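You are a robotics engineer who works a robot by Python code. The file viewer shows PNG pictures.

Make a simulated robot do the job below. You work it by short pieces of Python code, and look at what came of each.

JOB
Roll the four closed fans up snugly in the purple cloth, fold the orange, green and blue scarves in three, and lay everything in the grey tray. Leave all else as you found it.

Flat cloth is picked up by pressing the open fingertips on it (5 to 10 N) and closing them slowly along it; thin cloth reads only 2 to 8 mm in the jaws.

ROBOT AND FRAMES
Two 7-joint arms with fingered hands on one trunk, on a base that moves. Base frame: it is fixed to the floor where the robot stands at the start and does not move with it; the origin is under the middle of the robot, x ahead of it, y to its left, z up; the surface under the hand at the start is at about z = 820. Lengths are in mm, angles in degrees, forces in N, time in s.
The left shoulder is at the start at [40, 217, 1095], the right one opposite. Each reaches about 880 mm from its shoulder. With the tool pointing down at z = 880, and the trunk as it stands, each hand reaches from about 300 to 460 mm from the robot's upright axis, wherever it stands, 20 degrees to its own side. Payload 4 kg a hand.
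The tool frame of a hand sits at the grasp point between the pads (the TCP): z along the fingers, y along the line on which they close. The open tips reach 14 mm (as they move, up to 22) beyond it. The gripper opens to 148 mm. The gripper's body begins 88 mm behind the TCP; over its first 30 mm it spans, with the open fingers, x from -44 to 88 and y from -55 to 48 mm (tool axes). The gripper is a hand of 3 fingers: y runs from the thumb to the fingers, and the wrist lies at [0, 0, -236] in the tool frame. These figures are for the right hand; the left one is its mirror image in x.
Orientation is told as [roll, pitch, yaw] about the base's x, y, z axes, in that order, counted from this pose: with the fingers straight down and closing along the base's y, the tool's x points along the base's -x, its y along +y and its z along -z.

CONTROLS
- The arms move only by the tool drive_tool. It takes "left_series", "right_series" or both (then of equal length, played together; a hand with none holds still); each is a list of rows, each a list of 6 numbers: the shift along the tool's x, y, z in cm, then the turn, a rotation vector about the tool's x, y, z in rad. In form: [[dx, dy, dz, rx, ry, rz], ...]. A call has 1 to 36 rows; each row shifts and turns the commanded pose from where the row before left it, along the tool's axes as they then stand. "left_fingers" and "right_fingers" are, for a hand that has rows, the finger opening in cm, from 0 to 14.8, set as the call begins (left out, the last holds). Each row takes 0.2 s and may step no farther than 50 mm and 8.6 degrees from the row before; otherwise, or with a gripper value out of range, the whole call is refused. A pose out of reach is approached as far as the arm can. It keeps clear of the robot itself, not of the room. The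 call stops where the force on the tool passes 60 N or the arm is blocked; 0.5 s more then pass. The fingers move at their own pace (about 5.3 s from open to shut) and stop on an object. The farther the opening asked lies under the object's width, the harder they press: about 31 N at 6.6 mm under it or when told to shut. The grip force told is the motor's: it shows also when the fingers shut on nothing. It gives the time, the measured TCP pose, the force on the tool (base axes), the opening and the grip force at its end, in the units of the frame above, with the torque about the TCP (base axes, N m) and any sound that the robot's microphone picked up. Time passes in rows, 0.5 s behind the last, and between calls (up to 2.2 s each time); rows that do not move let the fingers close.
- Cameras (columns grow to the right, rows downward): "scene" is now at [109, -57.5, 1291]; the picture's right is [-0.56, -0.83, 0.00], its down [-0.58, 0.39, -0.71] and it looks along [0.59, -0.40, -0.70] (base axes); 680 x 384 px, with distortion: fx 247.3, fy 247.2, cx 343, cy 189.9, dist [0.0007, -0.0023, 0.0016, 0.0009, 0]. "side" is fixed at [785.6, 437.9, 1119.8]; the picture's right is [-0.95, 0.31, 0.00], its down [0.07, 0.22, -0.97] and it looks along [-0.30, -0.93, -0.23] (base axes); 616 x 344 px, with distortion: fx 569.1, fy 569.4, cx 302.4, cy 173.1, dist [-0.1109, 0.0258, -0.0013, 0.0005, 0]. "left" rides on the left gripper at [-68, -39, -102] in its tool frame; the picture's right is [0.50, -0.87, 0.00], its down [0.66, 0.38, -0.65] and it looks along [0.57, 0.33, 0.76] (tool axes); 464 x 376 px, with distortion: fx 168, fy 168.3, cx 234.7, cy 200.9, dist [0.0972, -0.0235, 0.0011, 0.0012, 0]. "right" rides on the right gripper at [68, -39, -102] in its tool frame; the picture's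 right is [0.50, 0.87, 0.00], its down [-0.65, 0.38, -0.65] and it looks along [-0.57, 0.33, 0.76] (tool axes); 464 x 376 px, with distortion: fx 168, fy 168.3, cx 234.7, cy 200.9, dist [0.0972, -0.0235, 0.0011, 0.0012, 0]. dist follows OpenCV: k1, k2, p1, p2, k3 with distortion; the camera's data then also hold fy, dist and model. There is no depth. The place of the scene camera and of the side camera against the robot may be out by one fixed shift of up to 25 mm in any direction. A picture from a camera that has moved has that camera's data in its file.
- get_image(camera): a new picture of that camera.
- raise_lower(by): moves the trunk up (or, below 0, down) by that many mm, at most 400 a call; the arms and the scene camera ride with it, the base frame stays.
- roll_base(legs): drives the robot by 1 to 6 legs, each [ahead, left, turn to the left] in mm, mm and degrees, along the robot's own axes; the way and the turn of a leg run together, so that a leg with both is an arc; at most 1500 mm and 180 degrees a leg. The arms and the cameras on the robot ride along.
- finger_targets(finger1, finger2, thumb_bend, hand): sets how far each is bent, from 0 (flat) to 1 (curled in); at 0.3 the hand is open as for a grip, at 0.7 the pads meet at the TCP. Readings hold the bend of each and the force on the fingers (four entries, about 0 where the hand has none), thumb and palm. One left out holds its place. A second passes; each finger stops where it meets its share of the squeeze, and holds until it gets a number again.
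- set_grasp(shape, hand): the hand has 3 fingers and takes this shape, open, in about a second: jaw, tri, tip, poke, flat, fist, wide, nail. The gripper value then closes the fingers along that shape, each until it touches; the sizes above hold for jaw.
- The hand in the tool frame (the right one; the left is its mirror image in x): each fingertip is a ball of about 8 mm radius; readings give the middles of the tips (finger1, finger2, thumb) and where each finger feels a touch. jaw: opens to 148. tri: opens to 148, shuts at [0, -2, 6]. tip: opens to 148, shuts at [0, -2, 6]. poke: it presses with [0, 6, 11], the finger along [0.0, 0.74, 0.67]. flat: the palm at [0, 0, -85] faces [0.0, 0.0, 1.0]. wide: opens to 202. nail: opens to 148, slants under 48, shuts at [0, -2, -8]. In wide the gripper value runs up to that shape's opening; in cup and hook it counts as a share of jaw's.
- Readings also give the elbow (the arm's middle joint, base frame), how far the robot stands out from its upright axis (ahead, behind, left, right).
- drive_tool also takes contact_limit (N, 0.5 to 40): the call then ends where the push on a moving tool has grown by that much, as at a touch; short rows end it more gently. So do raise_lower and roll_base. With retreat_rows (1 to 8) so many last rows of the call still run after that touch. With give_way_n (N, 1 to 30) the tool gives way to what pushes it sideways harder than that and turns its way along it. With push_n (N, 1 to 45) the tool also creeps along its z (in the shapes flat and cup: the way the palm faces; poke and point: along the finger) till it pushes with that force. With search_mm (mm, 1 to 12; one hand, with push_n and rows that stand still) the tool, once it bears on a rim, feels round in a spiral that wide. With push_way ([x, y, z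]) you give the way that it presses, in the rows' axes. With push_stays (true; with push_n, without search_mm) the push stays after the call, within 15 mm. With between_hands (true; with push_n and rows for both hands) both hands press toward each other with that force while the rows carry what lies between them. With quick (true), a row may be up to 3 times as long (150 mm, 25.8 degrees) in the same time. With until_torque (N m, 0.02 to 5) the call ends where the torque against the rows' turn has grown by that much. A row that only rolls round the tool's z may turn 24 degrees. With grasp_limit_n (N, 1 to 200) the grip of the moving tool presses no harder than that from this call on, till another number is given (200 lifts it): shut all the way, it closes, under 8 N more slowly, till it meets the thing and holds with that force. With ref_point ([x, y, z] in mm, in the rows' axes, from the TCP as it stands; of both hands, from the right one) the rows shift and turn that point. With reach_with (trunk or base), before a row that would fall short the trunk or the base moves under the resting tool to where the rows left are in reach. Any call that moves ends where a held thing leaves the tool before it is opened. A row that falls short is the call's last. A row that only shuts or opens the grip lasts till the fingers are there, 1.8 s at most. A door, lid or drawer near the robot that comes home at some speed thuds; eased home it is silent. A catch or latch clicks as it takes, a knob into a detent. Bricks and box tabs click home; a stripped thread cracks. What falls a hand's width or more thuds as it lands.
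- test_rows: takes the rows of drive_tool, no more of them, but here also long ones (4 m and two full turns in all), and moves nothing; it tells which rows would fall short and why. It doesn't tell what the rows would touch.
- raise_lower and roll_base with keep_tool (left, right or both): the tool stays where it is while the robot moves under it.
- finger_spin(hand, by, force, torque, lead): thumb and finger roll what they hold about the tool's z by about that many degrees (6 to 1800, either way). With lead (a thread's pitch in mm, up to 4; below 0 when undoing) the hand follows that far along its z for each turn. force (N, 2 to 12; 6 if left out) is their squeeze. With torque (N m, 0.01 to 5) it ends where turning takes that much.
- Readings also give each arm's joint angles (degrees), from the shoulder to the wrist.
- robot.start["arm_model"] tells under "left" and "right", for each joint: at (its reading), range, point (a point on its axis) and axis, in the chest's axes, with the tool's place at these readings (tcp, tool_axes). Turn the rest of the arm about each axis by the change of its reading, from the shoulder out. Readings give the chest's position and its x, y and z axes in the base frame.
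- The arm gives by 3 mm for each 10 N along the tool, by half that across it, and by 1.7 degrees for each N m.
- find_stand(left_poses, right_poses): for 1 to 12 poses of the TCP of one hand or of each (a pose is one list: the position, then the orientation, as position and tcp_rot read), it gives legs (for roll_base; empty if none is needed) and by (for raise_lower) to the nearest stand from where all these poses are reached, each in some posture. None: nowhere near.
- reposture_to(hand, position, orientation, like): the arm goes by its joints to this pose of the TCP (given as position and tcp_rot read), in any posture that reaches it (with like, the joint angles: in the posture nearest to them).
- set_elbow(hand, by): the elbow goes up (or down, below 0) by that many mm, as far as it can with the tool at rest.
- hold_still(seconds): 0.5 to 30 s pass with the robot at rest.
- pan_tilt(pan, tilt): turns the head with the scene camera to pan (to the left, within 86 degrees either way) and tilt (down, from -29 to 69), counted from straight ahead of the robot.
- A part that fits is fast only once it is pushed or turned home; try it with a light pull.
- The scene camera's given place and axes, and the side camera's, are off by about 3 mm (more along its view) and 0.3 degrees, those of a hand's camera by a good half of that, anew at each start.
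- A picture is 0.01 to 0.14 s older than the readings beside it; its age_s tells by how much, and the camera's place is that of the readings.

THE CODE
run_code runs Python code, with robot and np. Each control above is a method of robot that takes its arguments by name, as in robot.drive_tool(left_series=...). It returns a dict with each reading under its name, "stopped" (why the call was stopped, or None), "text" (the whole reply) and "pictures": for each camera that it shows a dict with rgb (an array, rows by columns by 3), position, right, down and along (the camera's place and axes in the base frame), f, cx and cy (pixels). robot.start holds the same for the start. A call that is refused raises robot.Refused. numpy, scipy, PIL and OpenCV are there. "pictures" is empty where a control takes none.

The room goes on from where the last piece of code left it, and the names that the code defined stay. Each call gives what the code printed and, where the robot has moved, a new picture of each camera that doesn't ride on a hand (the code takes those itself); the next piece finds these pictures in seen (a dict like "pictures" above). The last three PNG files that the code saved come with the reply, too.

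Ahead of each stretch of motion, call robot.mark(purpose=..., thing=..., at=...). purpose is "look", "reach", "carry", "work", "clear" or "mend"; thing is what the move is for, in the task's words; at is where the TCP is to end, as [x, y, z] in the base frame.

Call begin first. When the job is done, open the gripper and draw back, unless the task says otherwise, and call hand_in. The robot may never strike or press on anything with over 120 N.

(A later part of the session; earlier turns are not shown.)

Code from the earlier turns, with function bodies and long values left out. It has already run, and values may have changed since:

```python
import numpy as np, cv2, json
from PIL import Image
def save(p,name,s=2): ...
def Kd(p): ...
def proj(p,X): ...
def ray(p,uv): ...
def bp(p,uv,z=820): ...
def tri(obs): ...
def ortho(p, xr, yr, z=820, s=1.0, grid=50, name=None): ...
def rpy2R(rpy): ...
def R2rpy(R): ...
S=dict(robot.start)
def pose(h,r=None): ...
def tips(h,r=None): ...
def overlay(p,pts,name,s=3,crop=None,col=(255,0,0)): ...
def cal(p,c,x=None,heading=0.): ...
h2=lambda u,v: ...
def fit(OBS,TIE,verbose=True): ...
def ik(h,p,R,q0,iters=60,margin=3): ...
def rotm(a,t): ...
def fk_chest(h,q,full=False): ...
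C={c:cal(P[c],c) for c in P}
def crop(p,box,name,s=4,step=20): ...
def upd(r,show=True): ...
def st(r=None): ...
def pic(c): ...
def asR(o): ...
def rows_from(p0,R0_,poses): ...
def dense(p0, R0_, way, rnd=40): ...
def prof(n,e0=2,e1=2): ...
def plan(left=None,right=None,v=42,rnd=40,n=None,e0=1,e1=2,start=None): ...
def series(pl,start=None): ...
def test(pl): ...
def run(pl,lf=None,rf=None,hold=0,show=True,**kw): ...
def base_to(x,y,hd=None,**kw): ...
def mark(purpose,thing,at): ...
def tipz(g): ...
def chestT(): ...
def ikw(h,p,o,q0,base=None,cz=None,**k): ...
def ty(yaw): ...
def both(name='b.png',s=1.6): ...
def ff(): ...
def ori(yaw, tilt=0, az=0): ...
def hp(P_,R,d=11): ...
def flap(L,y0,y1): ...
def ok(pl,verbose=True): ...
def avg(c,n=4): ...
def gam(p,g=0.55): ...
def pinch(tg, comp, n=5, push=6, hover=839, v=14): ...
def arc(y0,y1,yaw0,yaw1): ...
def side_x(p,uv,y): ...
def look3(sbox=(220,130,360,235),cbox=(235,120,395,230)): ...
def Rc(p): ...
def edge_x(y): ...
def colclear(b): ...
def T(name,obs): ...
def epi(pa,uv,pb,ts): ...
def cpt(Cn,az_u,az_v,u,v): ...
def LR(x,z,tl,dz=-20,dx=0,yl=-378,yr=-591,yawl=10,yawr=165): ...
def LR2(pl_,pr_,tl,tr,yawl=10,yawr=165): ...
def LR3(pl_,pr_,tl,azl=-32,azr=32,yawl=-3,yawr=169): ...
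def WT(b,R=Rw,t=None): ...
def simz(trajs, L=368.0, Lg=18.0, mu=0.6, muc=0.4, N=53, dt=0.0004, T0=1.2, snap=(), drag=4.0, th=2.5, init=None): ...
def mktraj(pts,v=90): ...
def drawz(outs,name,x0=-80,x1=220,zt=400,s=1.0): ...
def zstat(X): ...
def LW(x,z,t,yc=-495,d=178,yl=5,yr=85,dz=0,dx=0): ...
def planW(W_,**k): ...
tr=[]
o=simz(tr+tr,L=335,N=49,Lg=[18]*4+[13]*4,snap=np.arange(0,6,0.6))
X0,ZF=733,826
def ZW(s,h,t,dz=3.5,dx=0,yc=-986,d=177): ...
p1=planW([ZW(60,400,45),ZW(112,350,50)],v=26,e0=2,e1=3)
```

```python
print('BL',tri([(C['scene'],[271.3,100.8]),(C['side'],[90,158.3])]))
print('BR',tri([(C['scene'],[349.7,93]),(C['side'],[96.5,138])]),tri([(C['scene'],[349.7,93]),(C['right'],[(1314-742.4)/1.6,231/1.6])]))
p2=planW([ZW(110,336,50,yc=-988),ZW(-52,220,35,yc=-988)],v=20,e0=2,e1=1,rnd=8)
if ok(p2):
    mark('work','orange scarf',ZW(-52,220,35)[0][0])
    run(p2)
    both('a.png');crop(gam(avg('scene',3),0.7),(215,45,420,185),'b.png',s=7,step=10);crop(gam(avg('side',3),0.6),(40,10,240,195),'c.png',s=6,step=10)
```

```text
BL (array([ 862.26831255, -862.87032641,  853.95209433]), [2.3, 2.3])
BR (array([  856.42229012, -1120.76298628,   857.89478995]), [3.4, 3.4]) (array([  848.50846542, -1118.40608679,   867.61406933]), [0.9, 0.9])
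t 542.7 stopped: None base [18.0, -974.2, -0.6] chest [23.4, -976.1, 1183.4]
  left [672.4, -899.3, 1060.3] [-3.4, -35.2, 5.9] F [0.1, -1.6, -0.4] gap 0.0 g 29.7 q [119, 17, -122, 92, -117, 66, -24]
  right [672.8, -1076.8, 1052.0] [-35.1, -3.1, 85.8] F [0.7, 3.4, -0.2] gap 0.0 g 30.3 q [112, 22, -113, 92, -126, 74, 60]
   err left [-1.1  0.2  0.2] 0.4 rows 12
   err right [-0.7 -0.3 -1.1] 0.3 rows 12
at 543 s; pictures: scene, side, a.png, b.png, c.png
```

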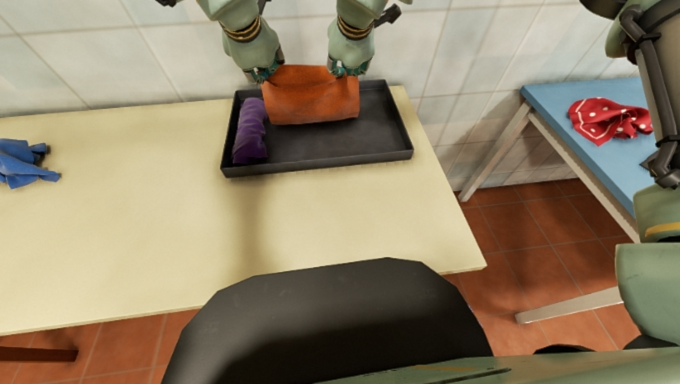

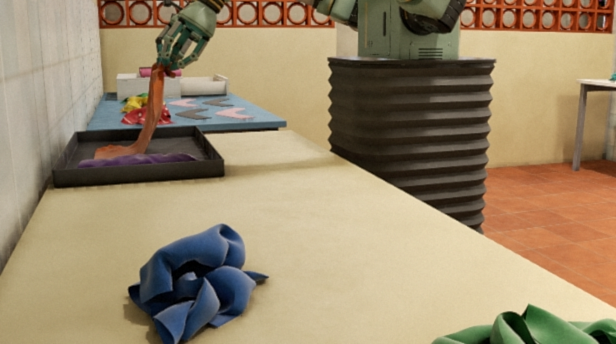

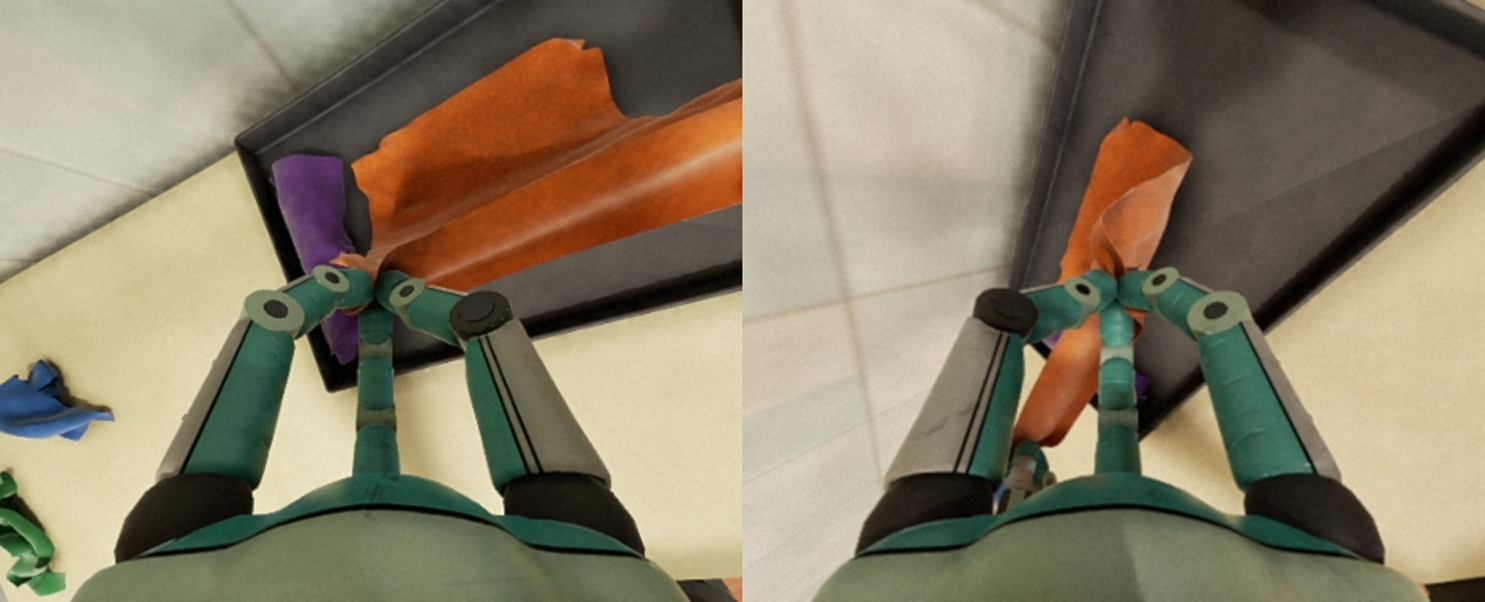

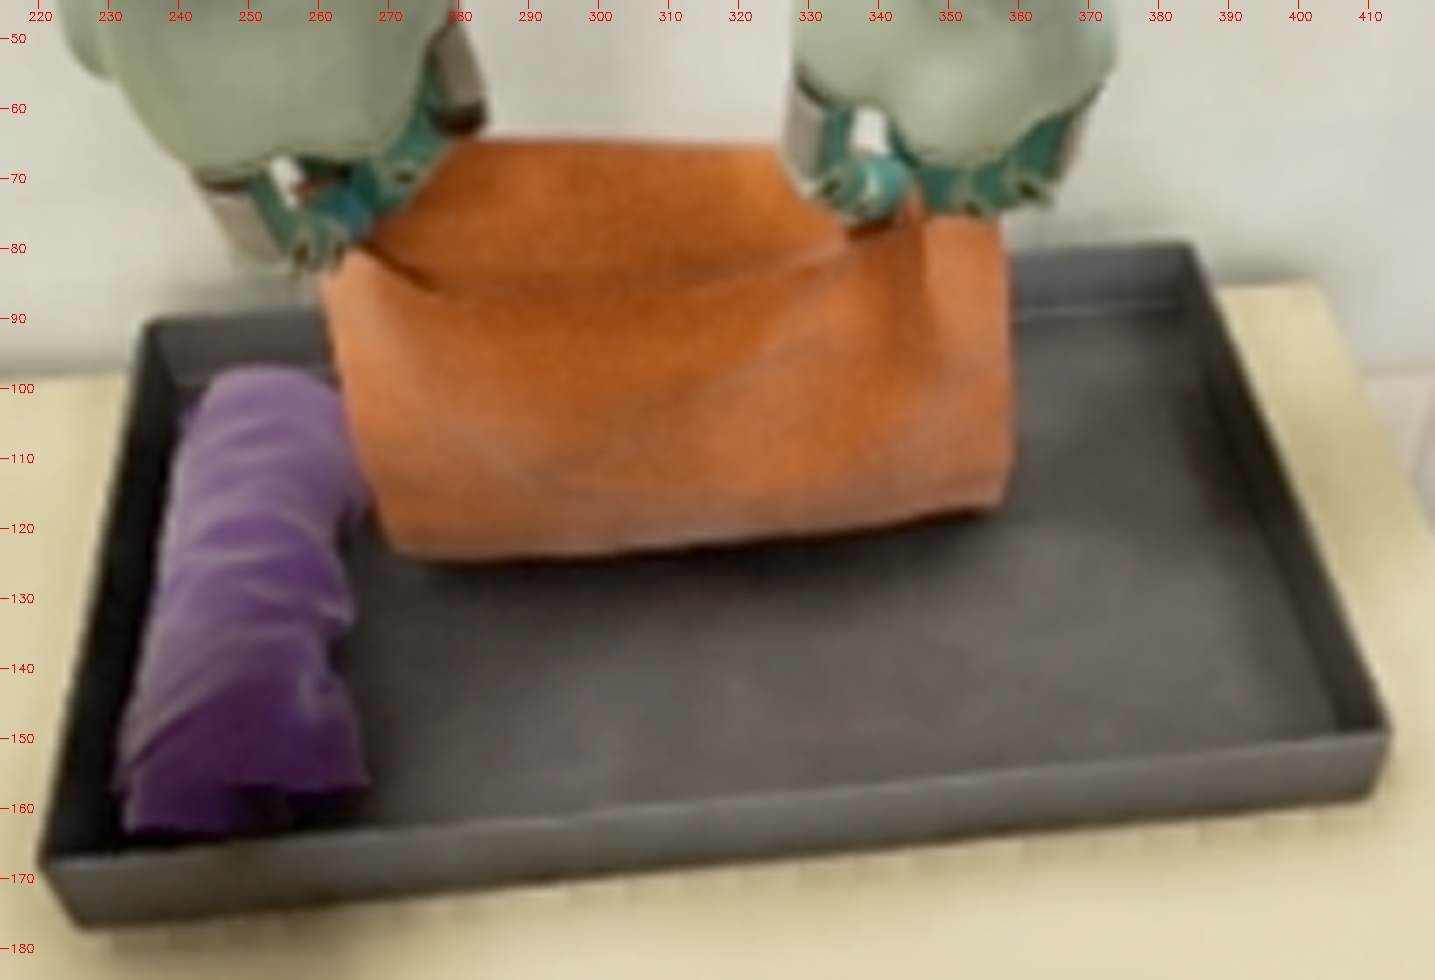

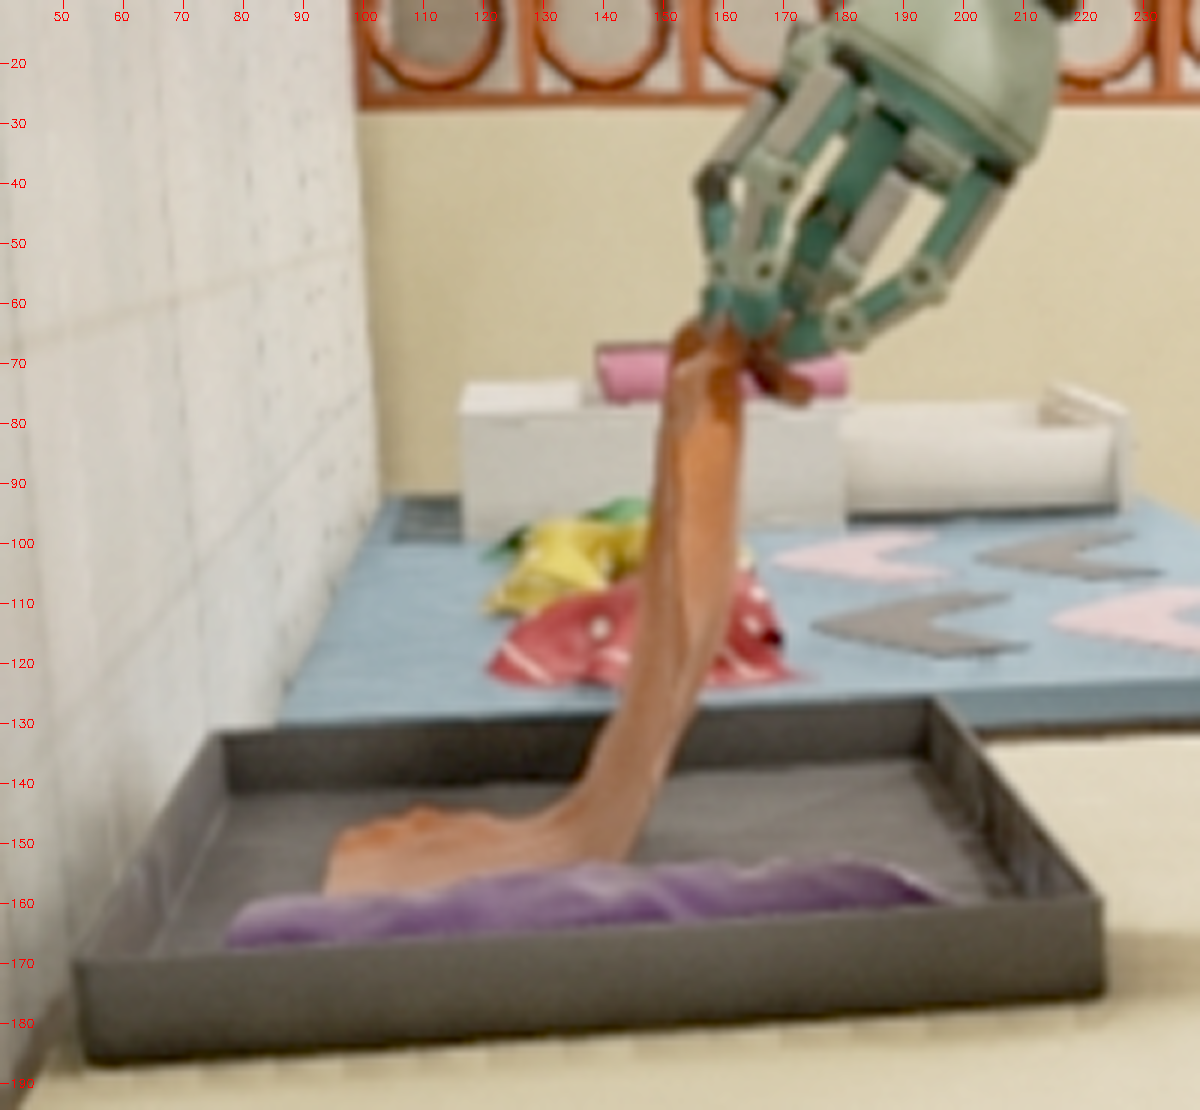

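```python
avg('left',5);avg('right',5)
ims=[ortho(gam(C[c],0.8),(690,930),(-1170,-820),z=828,s=3,grid=25) for c in ('left','right')]
Image.fromarray(np.vstack(ims)).save('a.png')
```

```text
at 543 s; pictures: a.png
```

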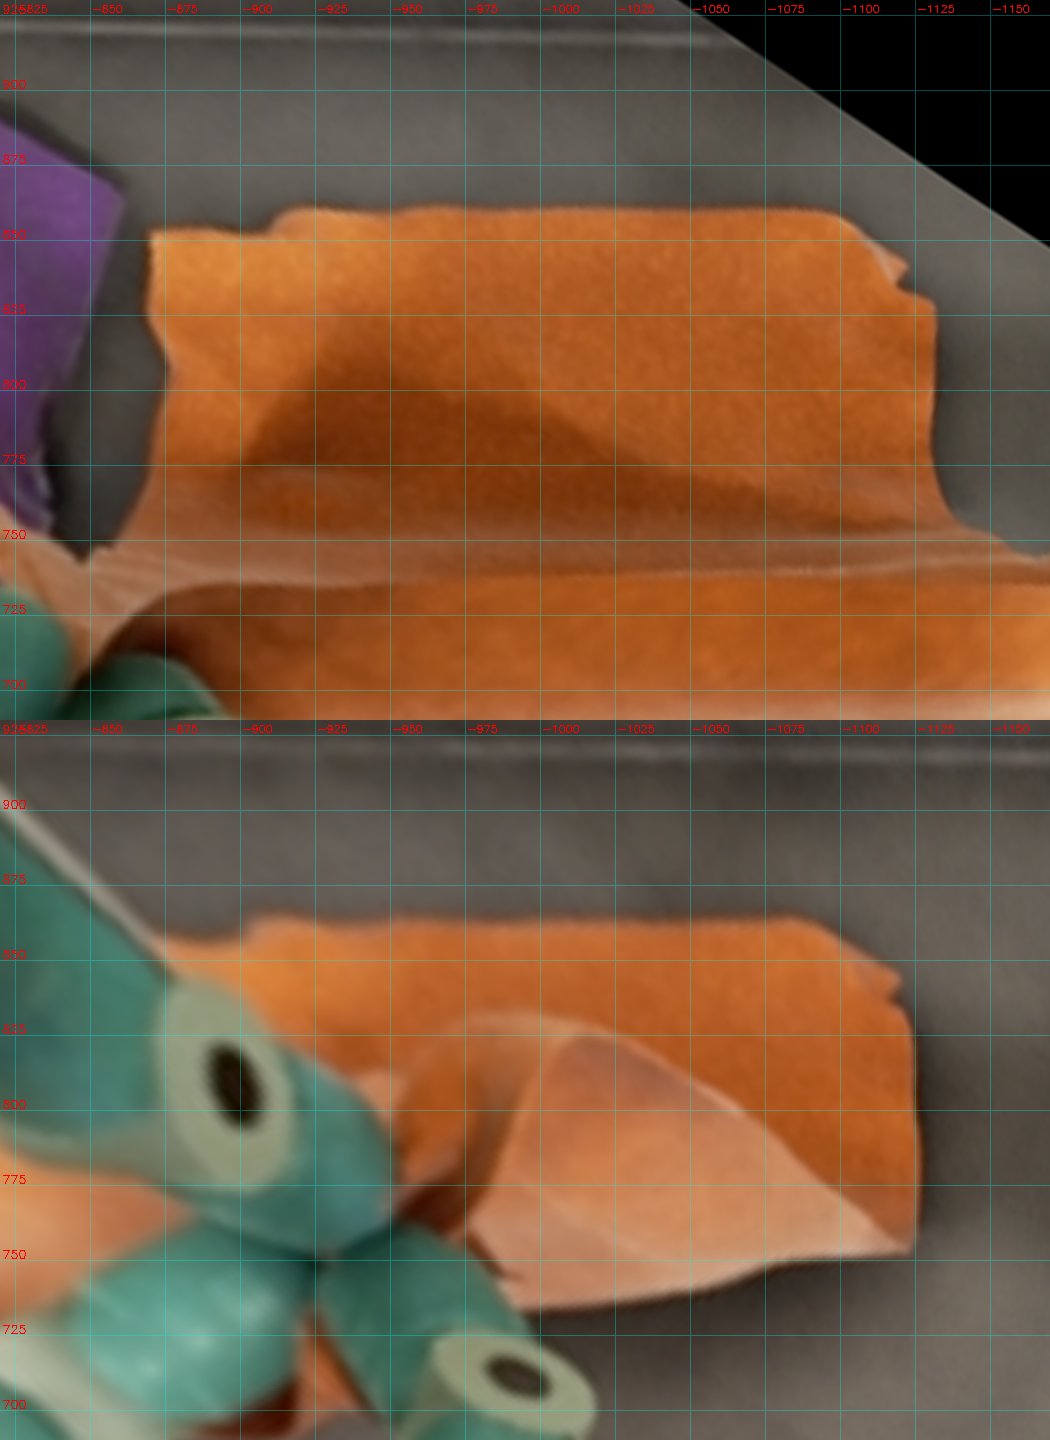

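```python
p3=planW([ZW(20,165,41,yc=-990),ZW(121,98,47,yc=-992)],v=22,e0=1,e1=1,rnd=30)
if ok(p3):
    mark('work','orange scarf',ZW(121,98,47,yc=-992)[0][0])
    run(p3)
    both('a.png');crop(gam(avg('scene',3),0.7),(215,45,420,185),'b.png',s=7,step=10);crop(gam(avg('side',3),0.6),(40,60,240,195),'c.png',s=6,step=10)
```

```text
t 545.9 stopped: None base [18.0, -974.2, -0.6] chest [24.3, -976.1, 1183.1]
  left [846.2, -903.0, 935.1] [-5.2, -46.5, 7.4] F [-0.7, -1.7, -0.1] gap 0.0 g 29.7 q [90, 1, -119, 36, -117, 44, -41]
  right [846.4, -1080.2, 929.1] [-46.6, -3.3, 86.6] F [0.3, 3.5, 0.0] gap 0.0 g 29.6 q [87, 4, -109, 37, -125, 46, 44]
   err left [ 1.7  0.5 -1.3] 0.3 rows 11
   err right [ 1.9  0.3 -0.3] 0.5 rows 11
at 546 s; pictures: scene, side, a.png, b.png, c.png
```

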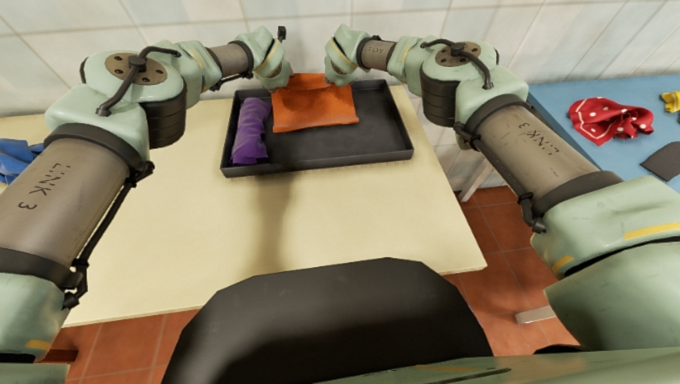

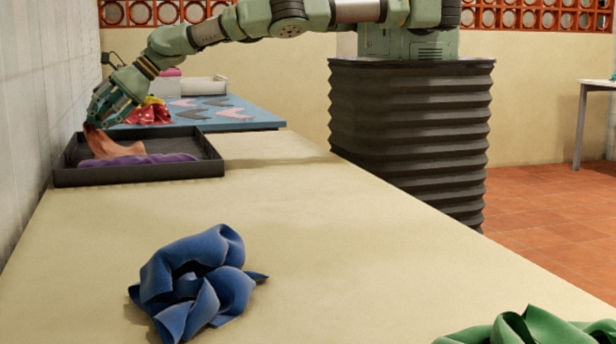

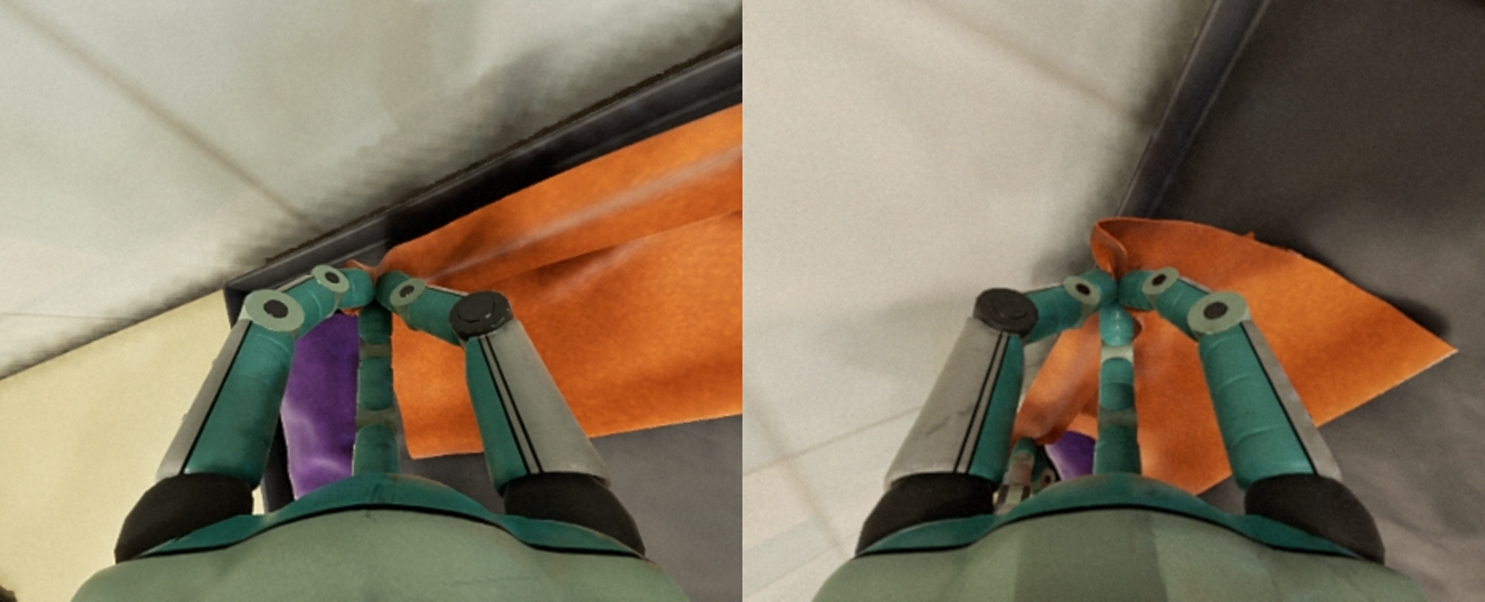

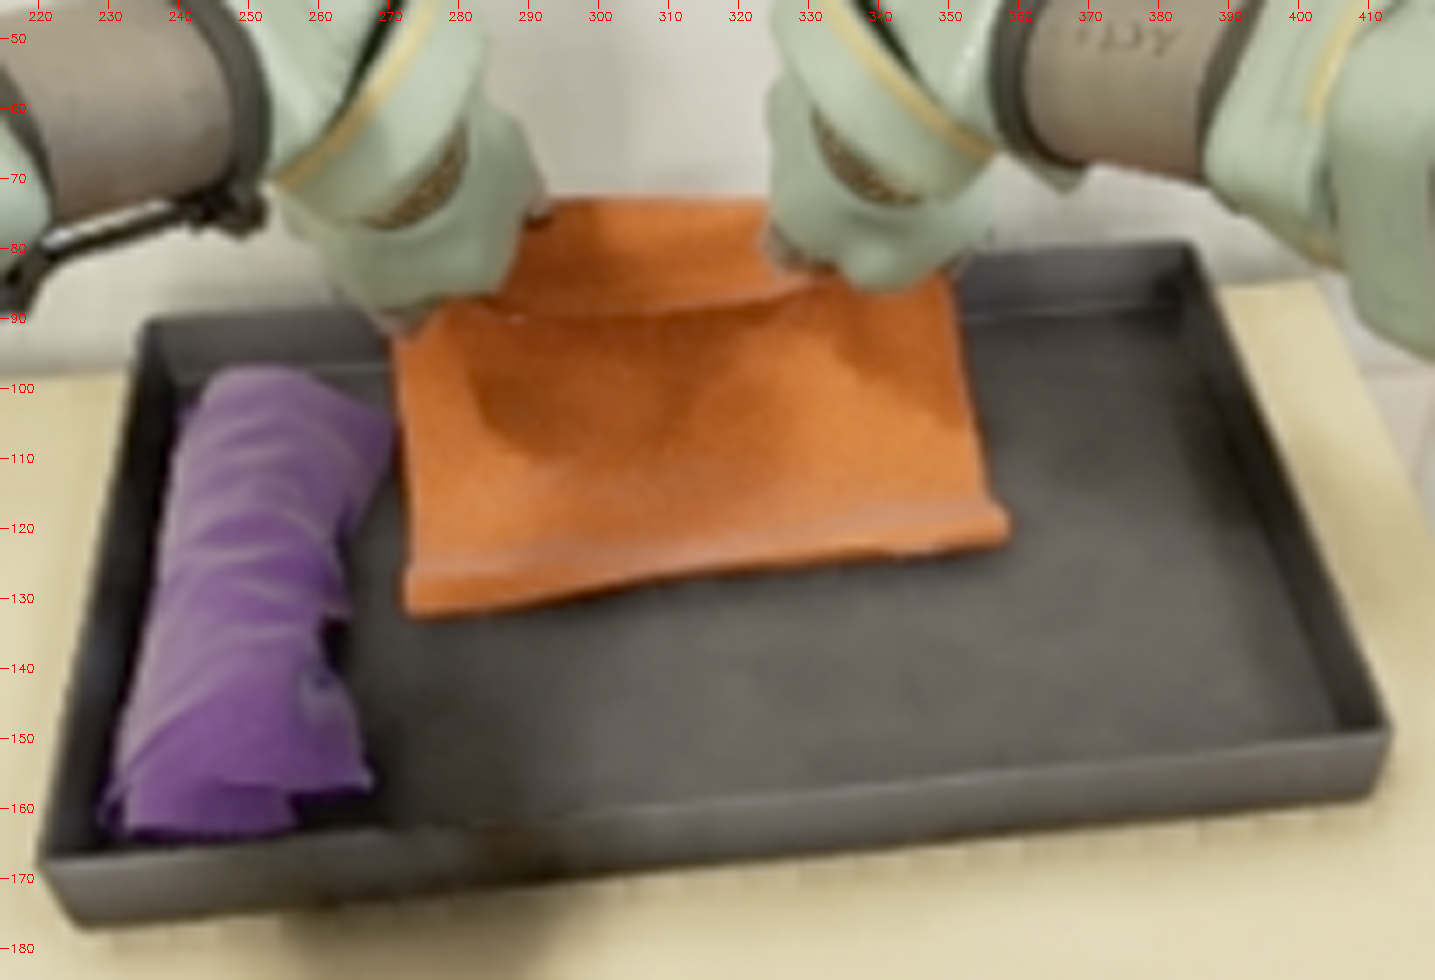

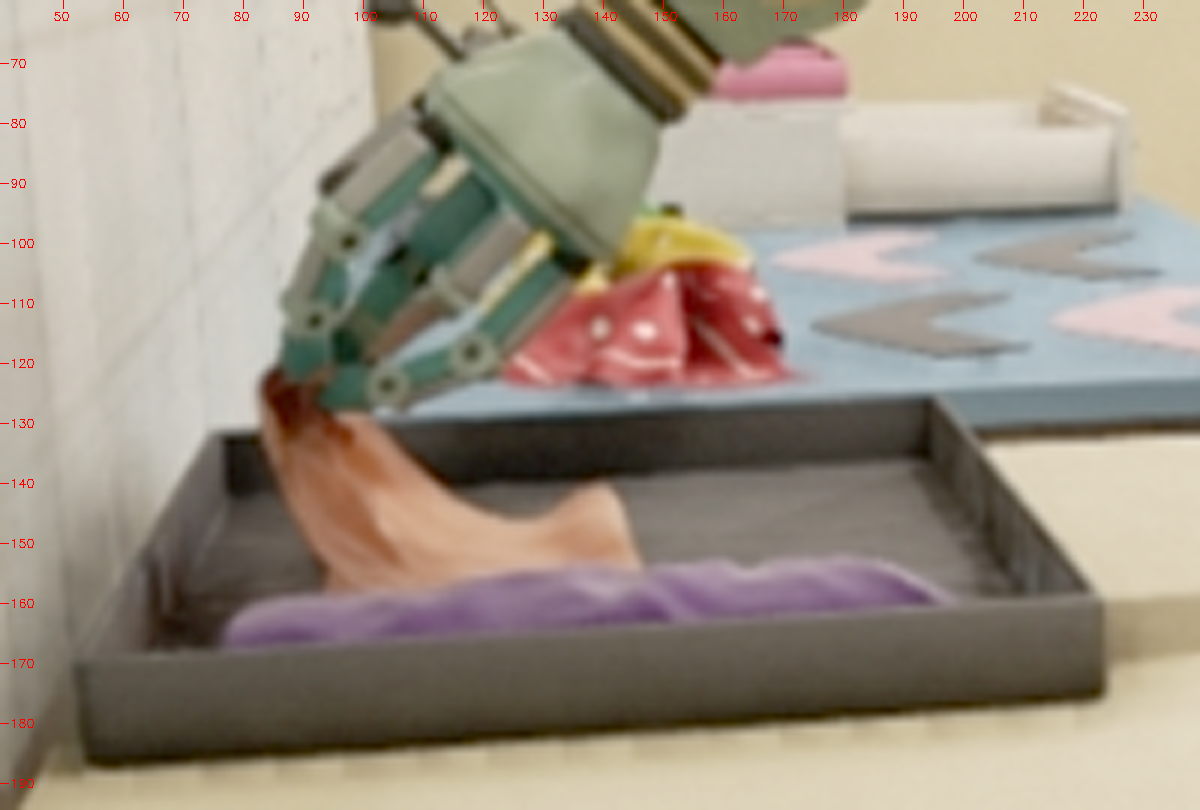

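```python
print('near-left fold',tri([(C['scene'],[272.7,130.5]),(C['left'],[410/1.6,458/1.6])]))
print('near-right fold',tri([(C['scene'],[358.7,119.5]),(C['right'],[(1457-742.4)/1.6,350/1.6])]))
print(bp(C['left'],[[410/1.6,458/1.6],[600/1.6,437/1.6],[740/1.6,414/1.6]],836).round())
```

```text
near-left fold (array([ 741.10822815, -865.38229972,  836.43725776]), [0.9, 0.9])
near-right fold (array([  741.28821886, -1129.78041627,   844.29669561]), [0.2, 0.2])
[[  741.  -866.   836.]
 [  735.  -992.   836.]
 [  737. -1058.   836.]]
at 546 s; pictures: none, as the robot has not moved
```

```python
p4=planW([ZW(100,70,43,dz=2,dx=-1,yc=-992),ZW(46,36,31,dz=0,dx=-3,yc=-992),ZW(50,23,30,dz=0,dx=-3,yc=-992)],v=18,e0=1,e1=2,rnd=15)
if ok(p4):
    mark('work','orange scarf',ZW(50,23,30,yc=-992)[0][0])
    run(p4)
    both('a.png');crop(gam(avg('scene',3),0.7),(215,45,420,185),'b.png',s=7,step=10);crop(gam(avg('side',3),0.6),(40,60,240,195),'c.png',s=6,step=10)
```

```text
t 548.2 stopped: None base [18.0, -974.2, -0.6] chest [24.2, -976.0, 1183.0]
  left [772.1, -903.6, 860.6] [-3.3, -29.9, 5.8] F [-0.2, -0.9, 0.2] gap 0.0 g 30.2 q [89, 5, -119, 46, -110, 54, -47]
  right [778.7, -1080.4, 860.2] [-30.0, -2.8, 85.5] F [0.4, 2.9, -0.2] gap 0.0 g 30.2 q [85, 7, -109, 44, -116, 58, 36]
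   err left [-1.4 -0.1  0.3] 0.4 rows 8
   err right [-0.8  0.1 -0.1] 0.4 rows 8
at 548 s; pictures: scene, side, a.png, b.png, c.png
```

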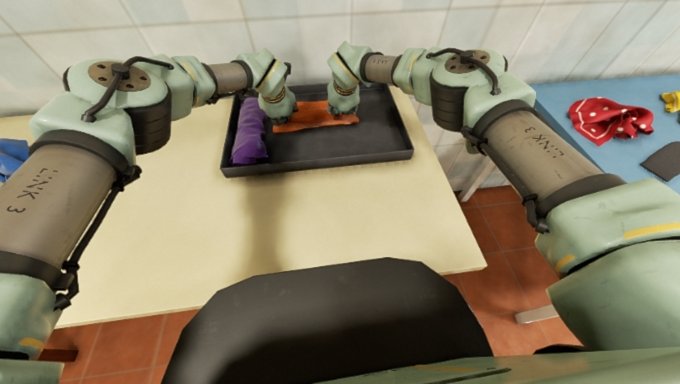

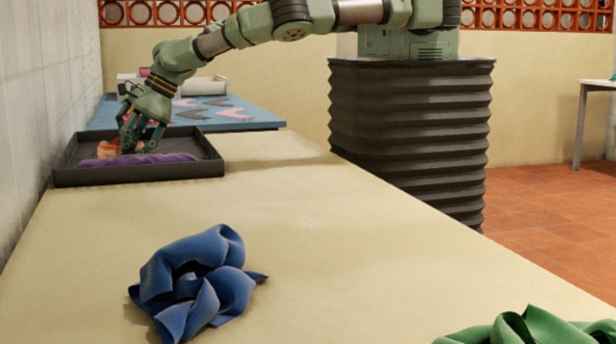

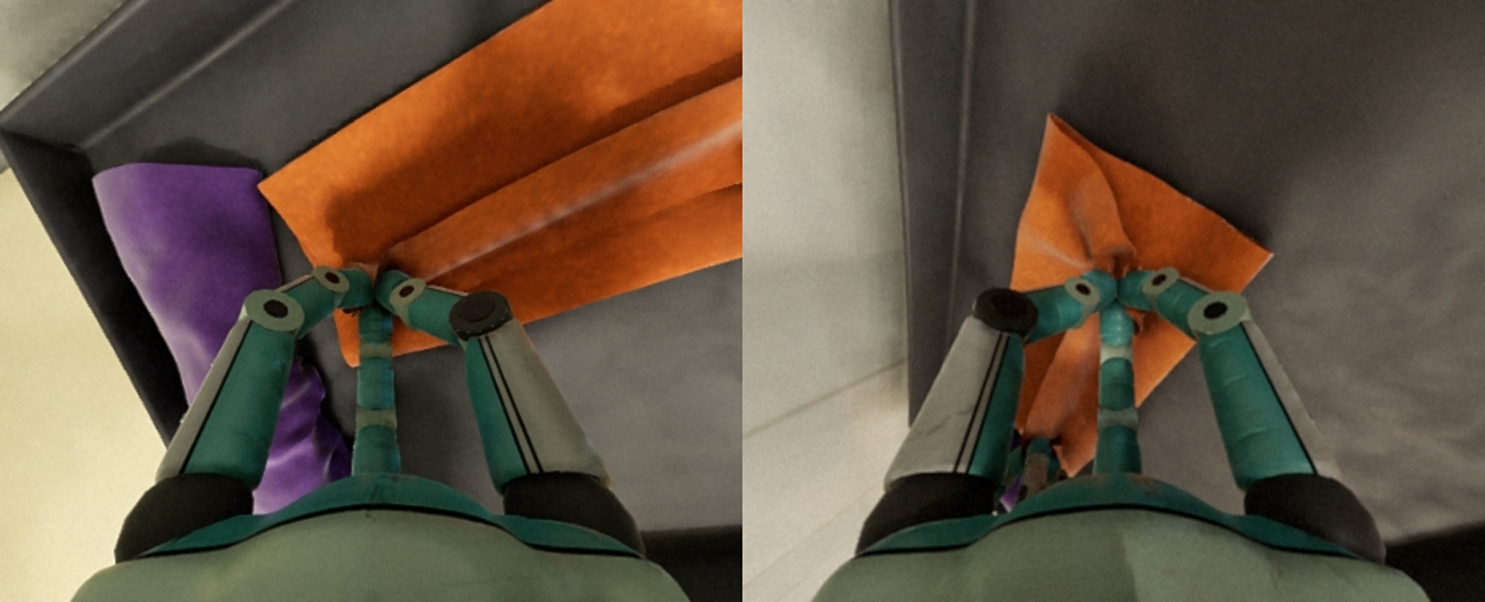

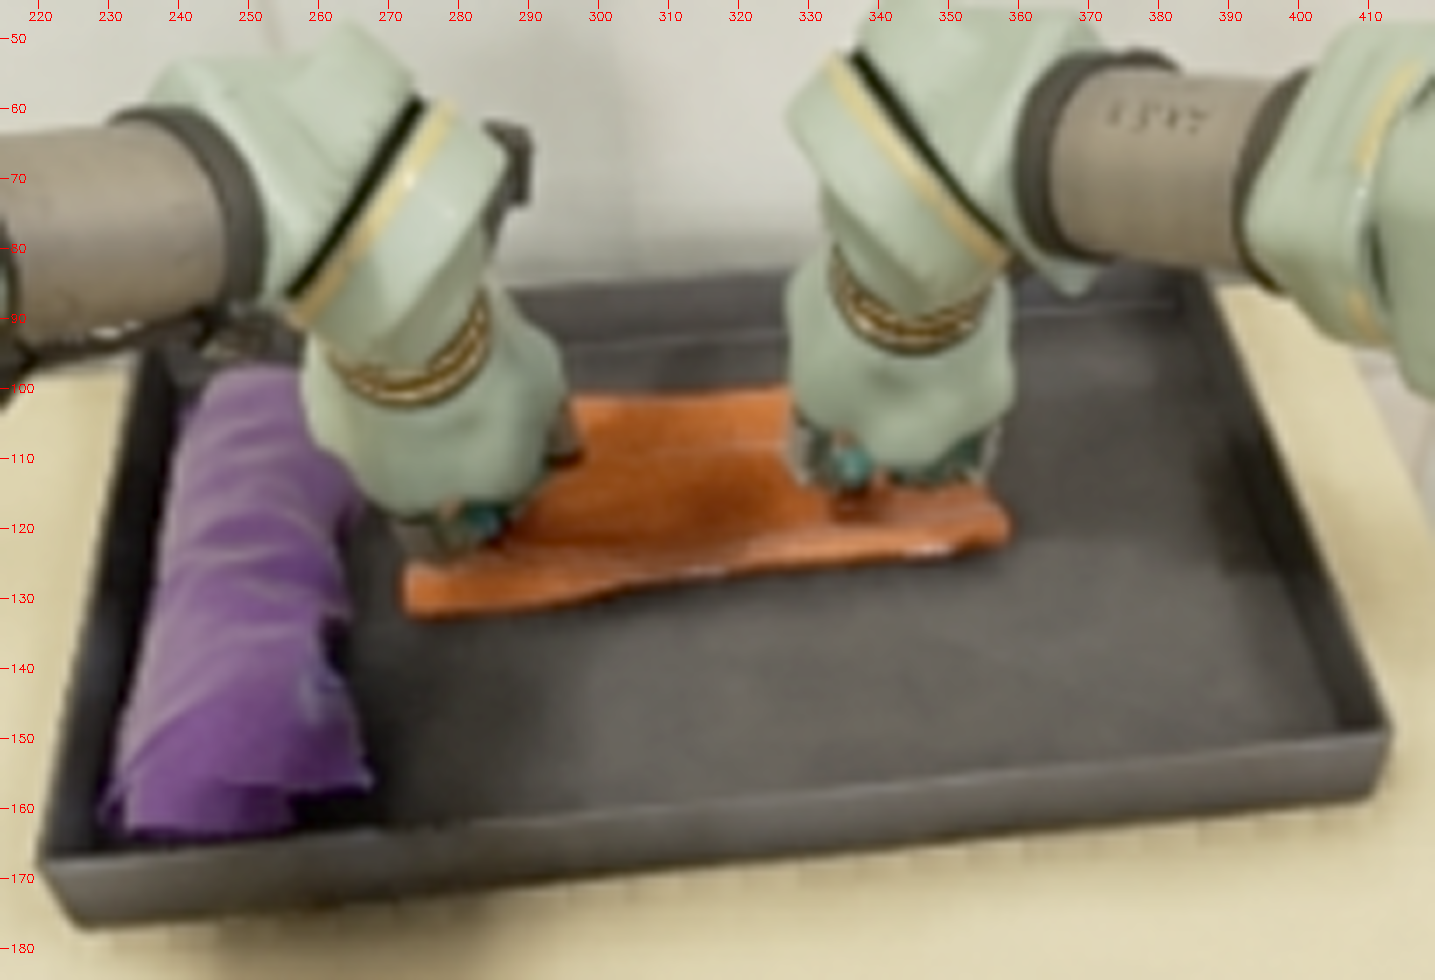

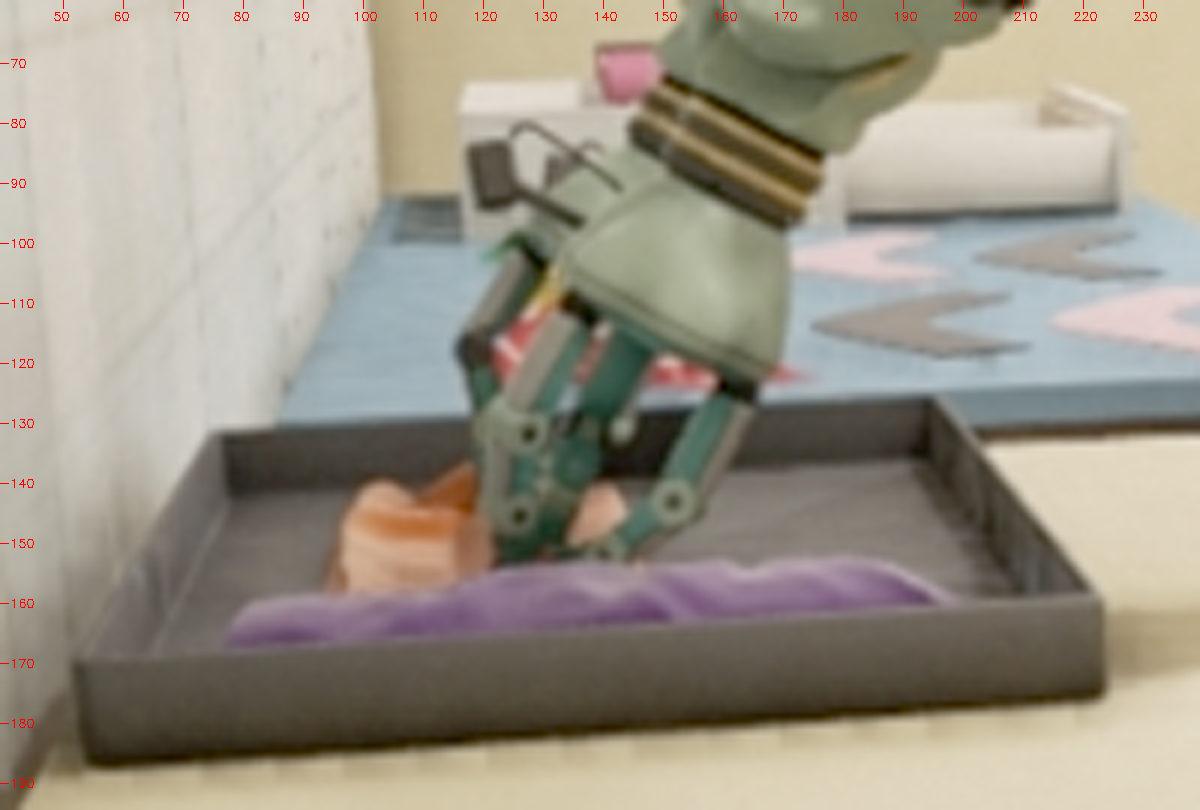

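```python
avg('left',4);avg('right',4)
ims=[ortho(gam(C[c],0.8),(700,900),(-1170,-820),z=838,s=3,grid=25) for c in ('left','right')]
Image.fromarray(np.vstack(ims)).save('a.png')
```

```text
at 548 s; pictures: a.png
```

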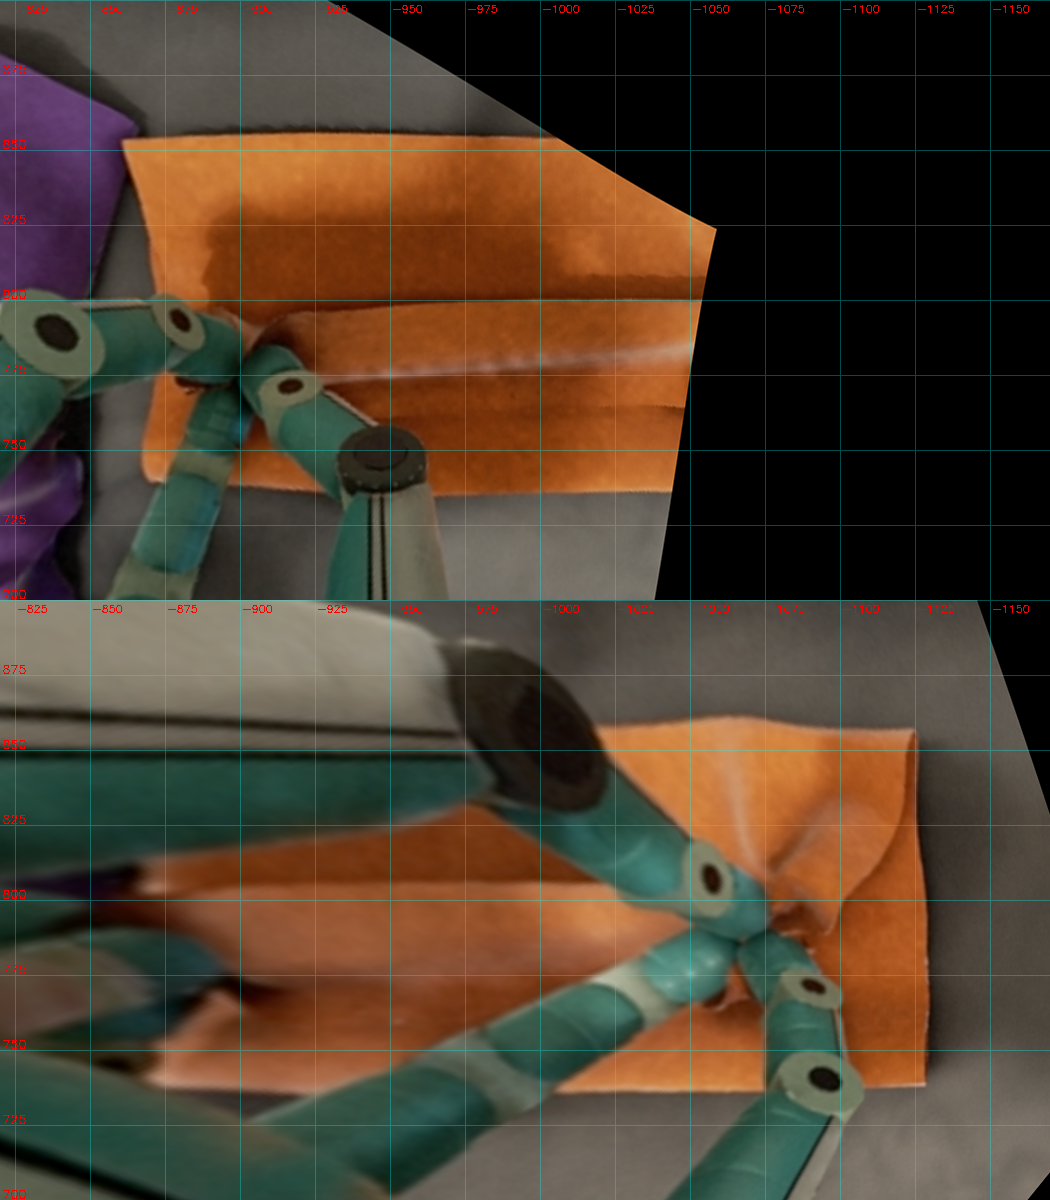

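```python
pL,RL=pose('left');pR,RR=pose('right')
pl=plan(left=[(pL+[-2,1,3],RL),(pL+[-6,3,22],RL),([690,-885,975],ori(10,18,0))],right=[(pR+[-2,-1,3],RR),(pR+[-6,-3,22],RR),([690,-1105,975],ori(110,18,0))],v=20,rnd=8,e0=4)
if ok(pl):
    mark('clear','orange scarf',[690,-885,975])
    run(pl,lf=38,rf=38)
    both('a.png');crop(gam(avg('scene',3),0.7),(215,45,420,185),'b.png',s=7,step=10)
    ims=[ortho(gam(avg(c,3),0.8),(700,900),(-1170,-820),z=836,s=3,grid=25) for c in ('left','right')]
    Image.fromarray(np.vstack(ims)).save('c.png')
```

```text
t 552.4 stopped: None base [18.0, -974.2, -0.6] chest [24.0, -976.1, 1184.4]
  left [690.8, -886.0, 974.7] [-3.2, -17.7, 10.7] F [0.0, 0.3, 0.0] gap 38.5 g 0.2 q [106, 13, -120, 69, -101, 72, -46]
  right [690.3, -1104.4, 975.1] [-16.9, 6.3, 109.1] F [0.7, 0.2, -0.3] gap 38.3 g 0.1 q [104, 18, -114, 70, -106, 76, 10]
   err left [ 0.8 -1.  -0.3] 0.2 rows 12
   err right [0.3 0.6 0.1] 0.2 rows 12
at 552 s; pictures: scene, side, a.png, b.png, c.png
```

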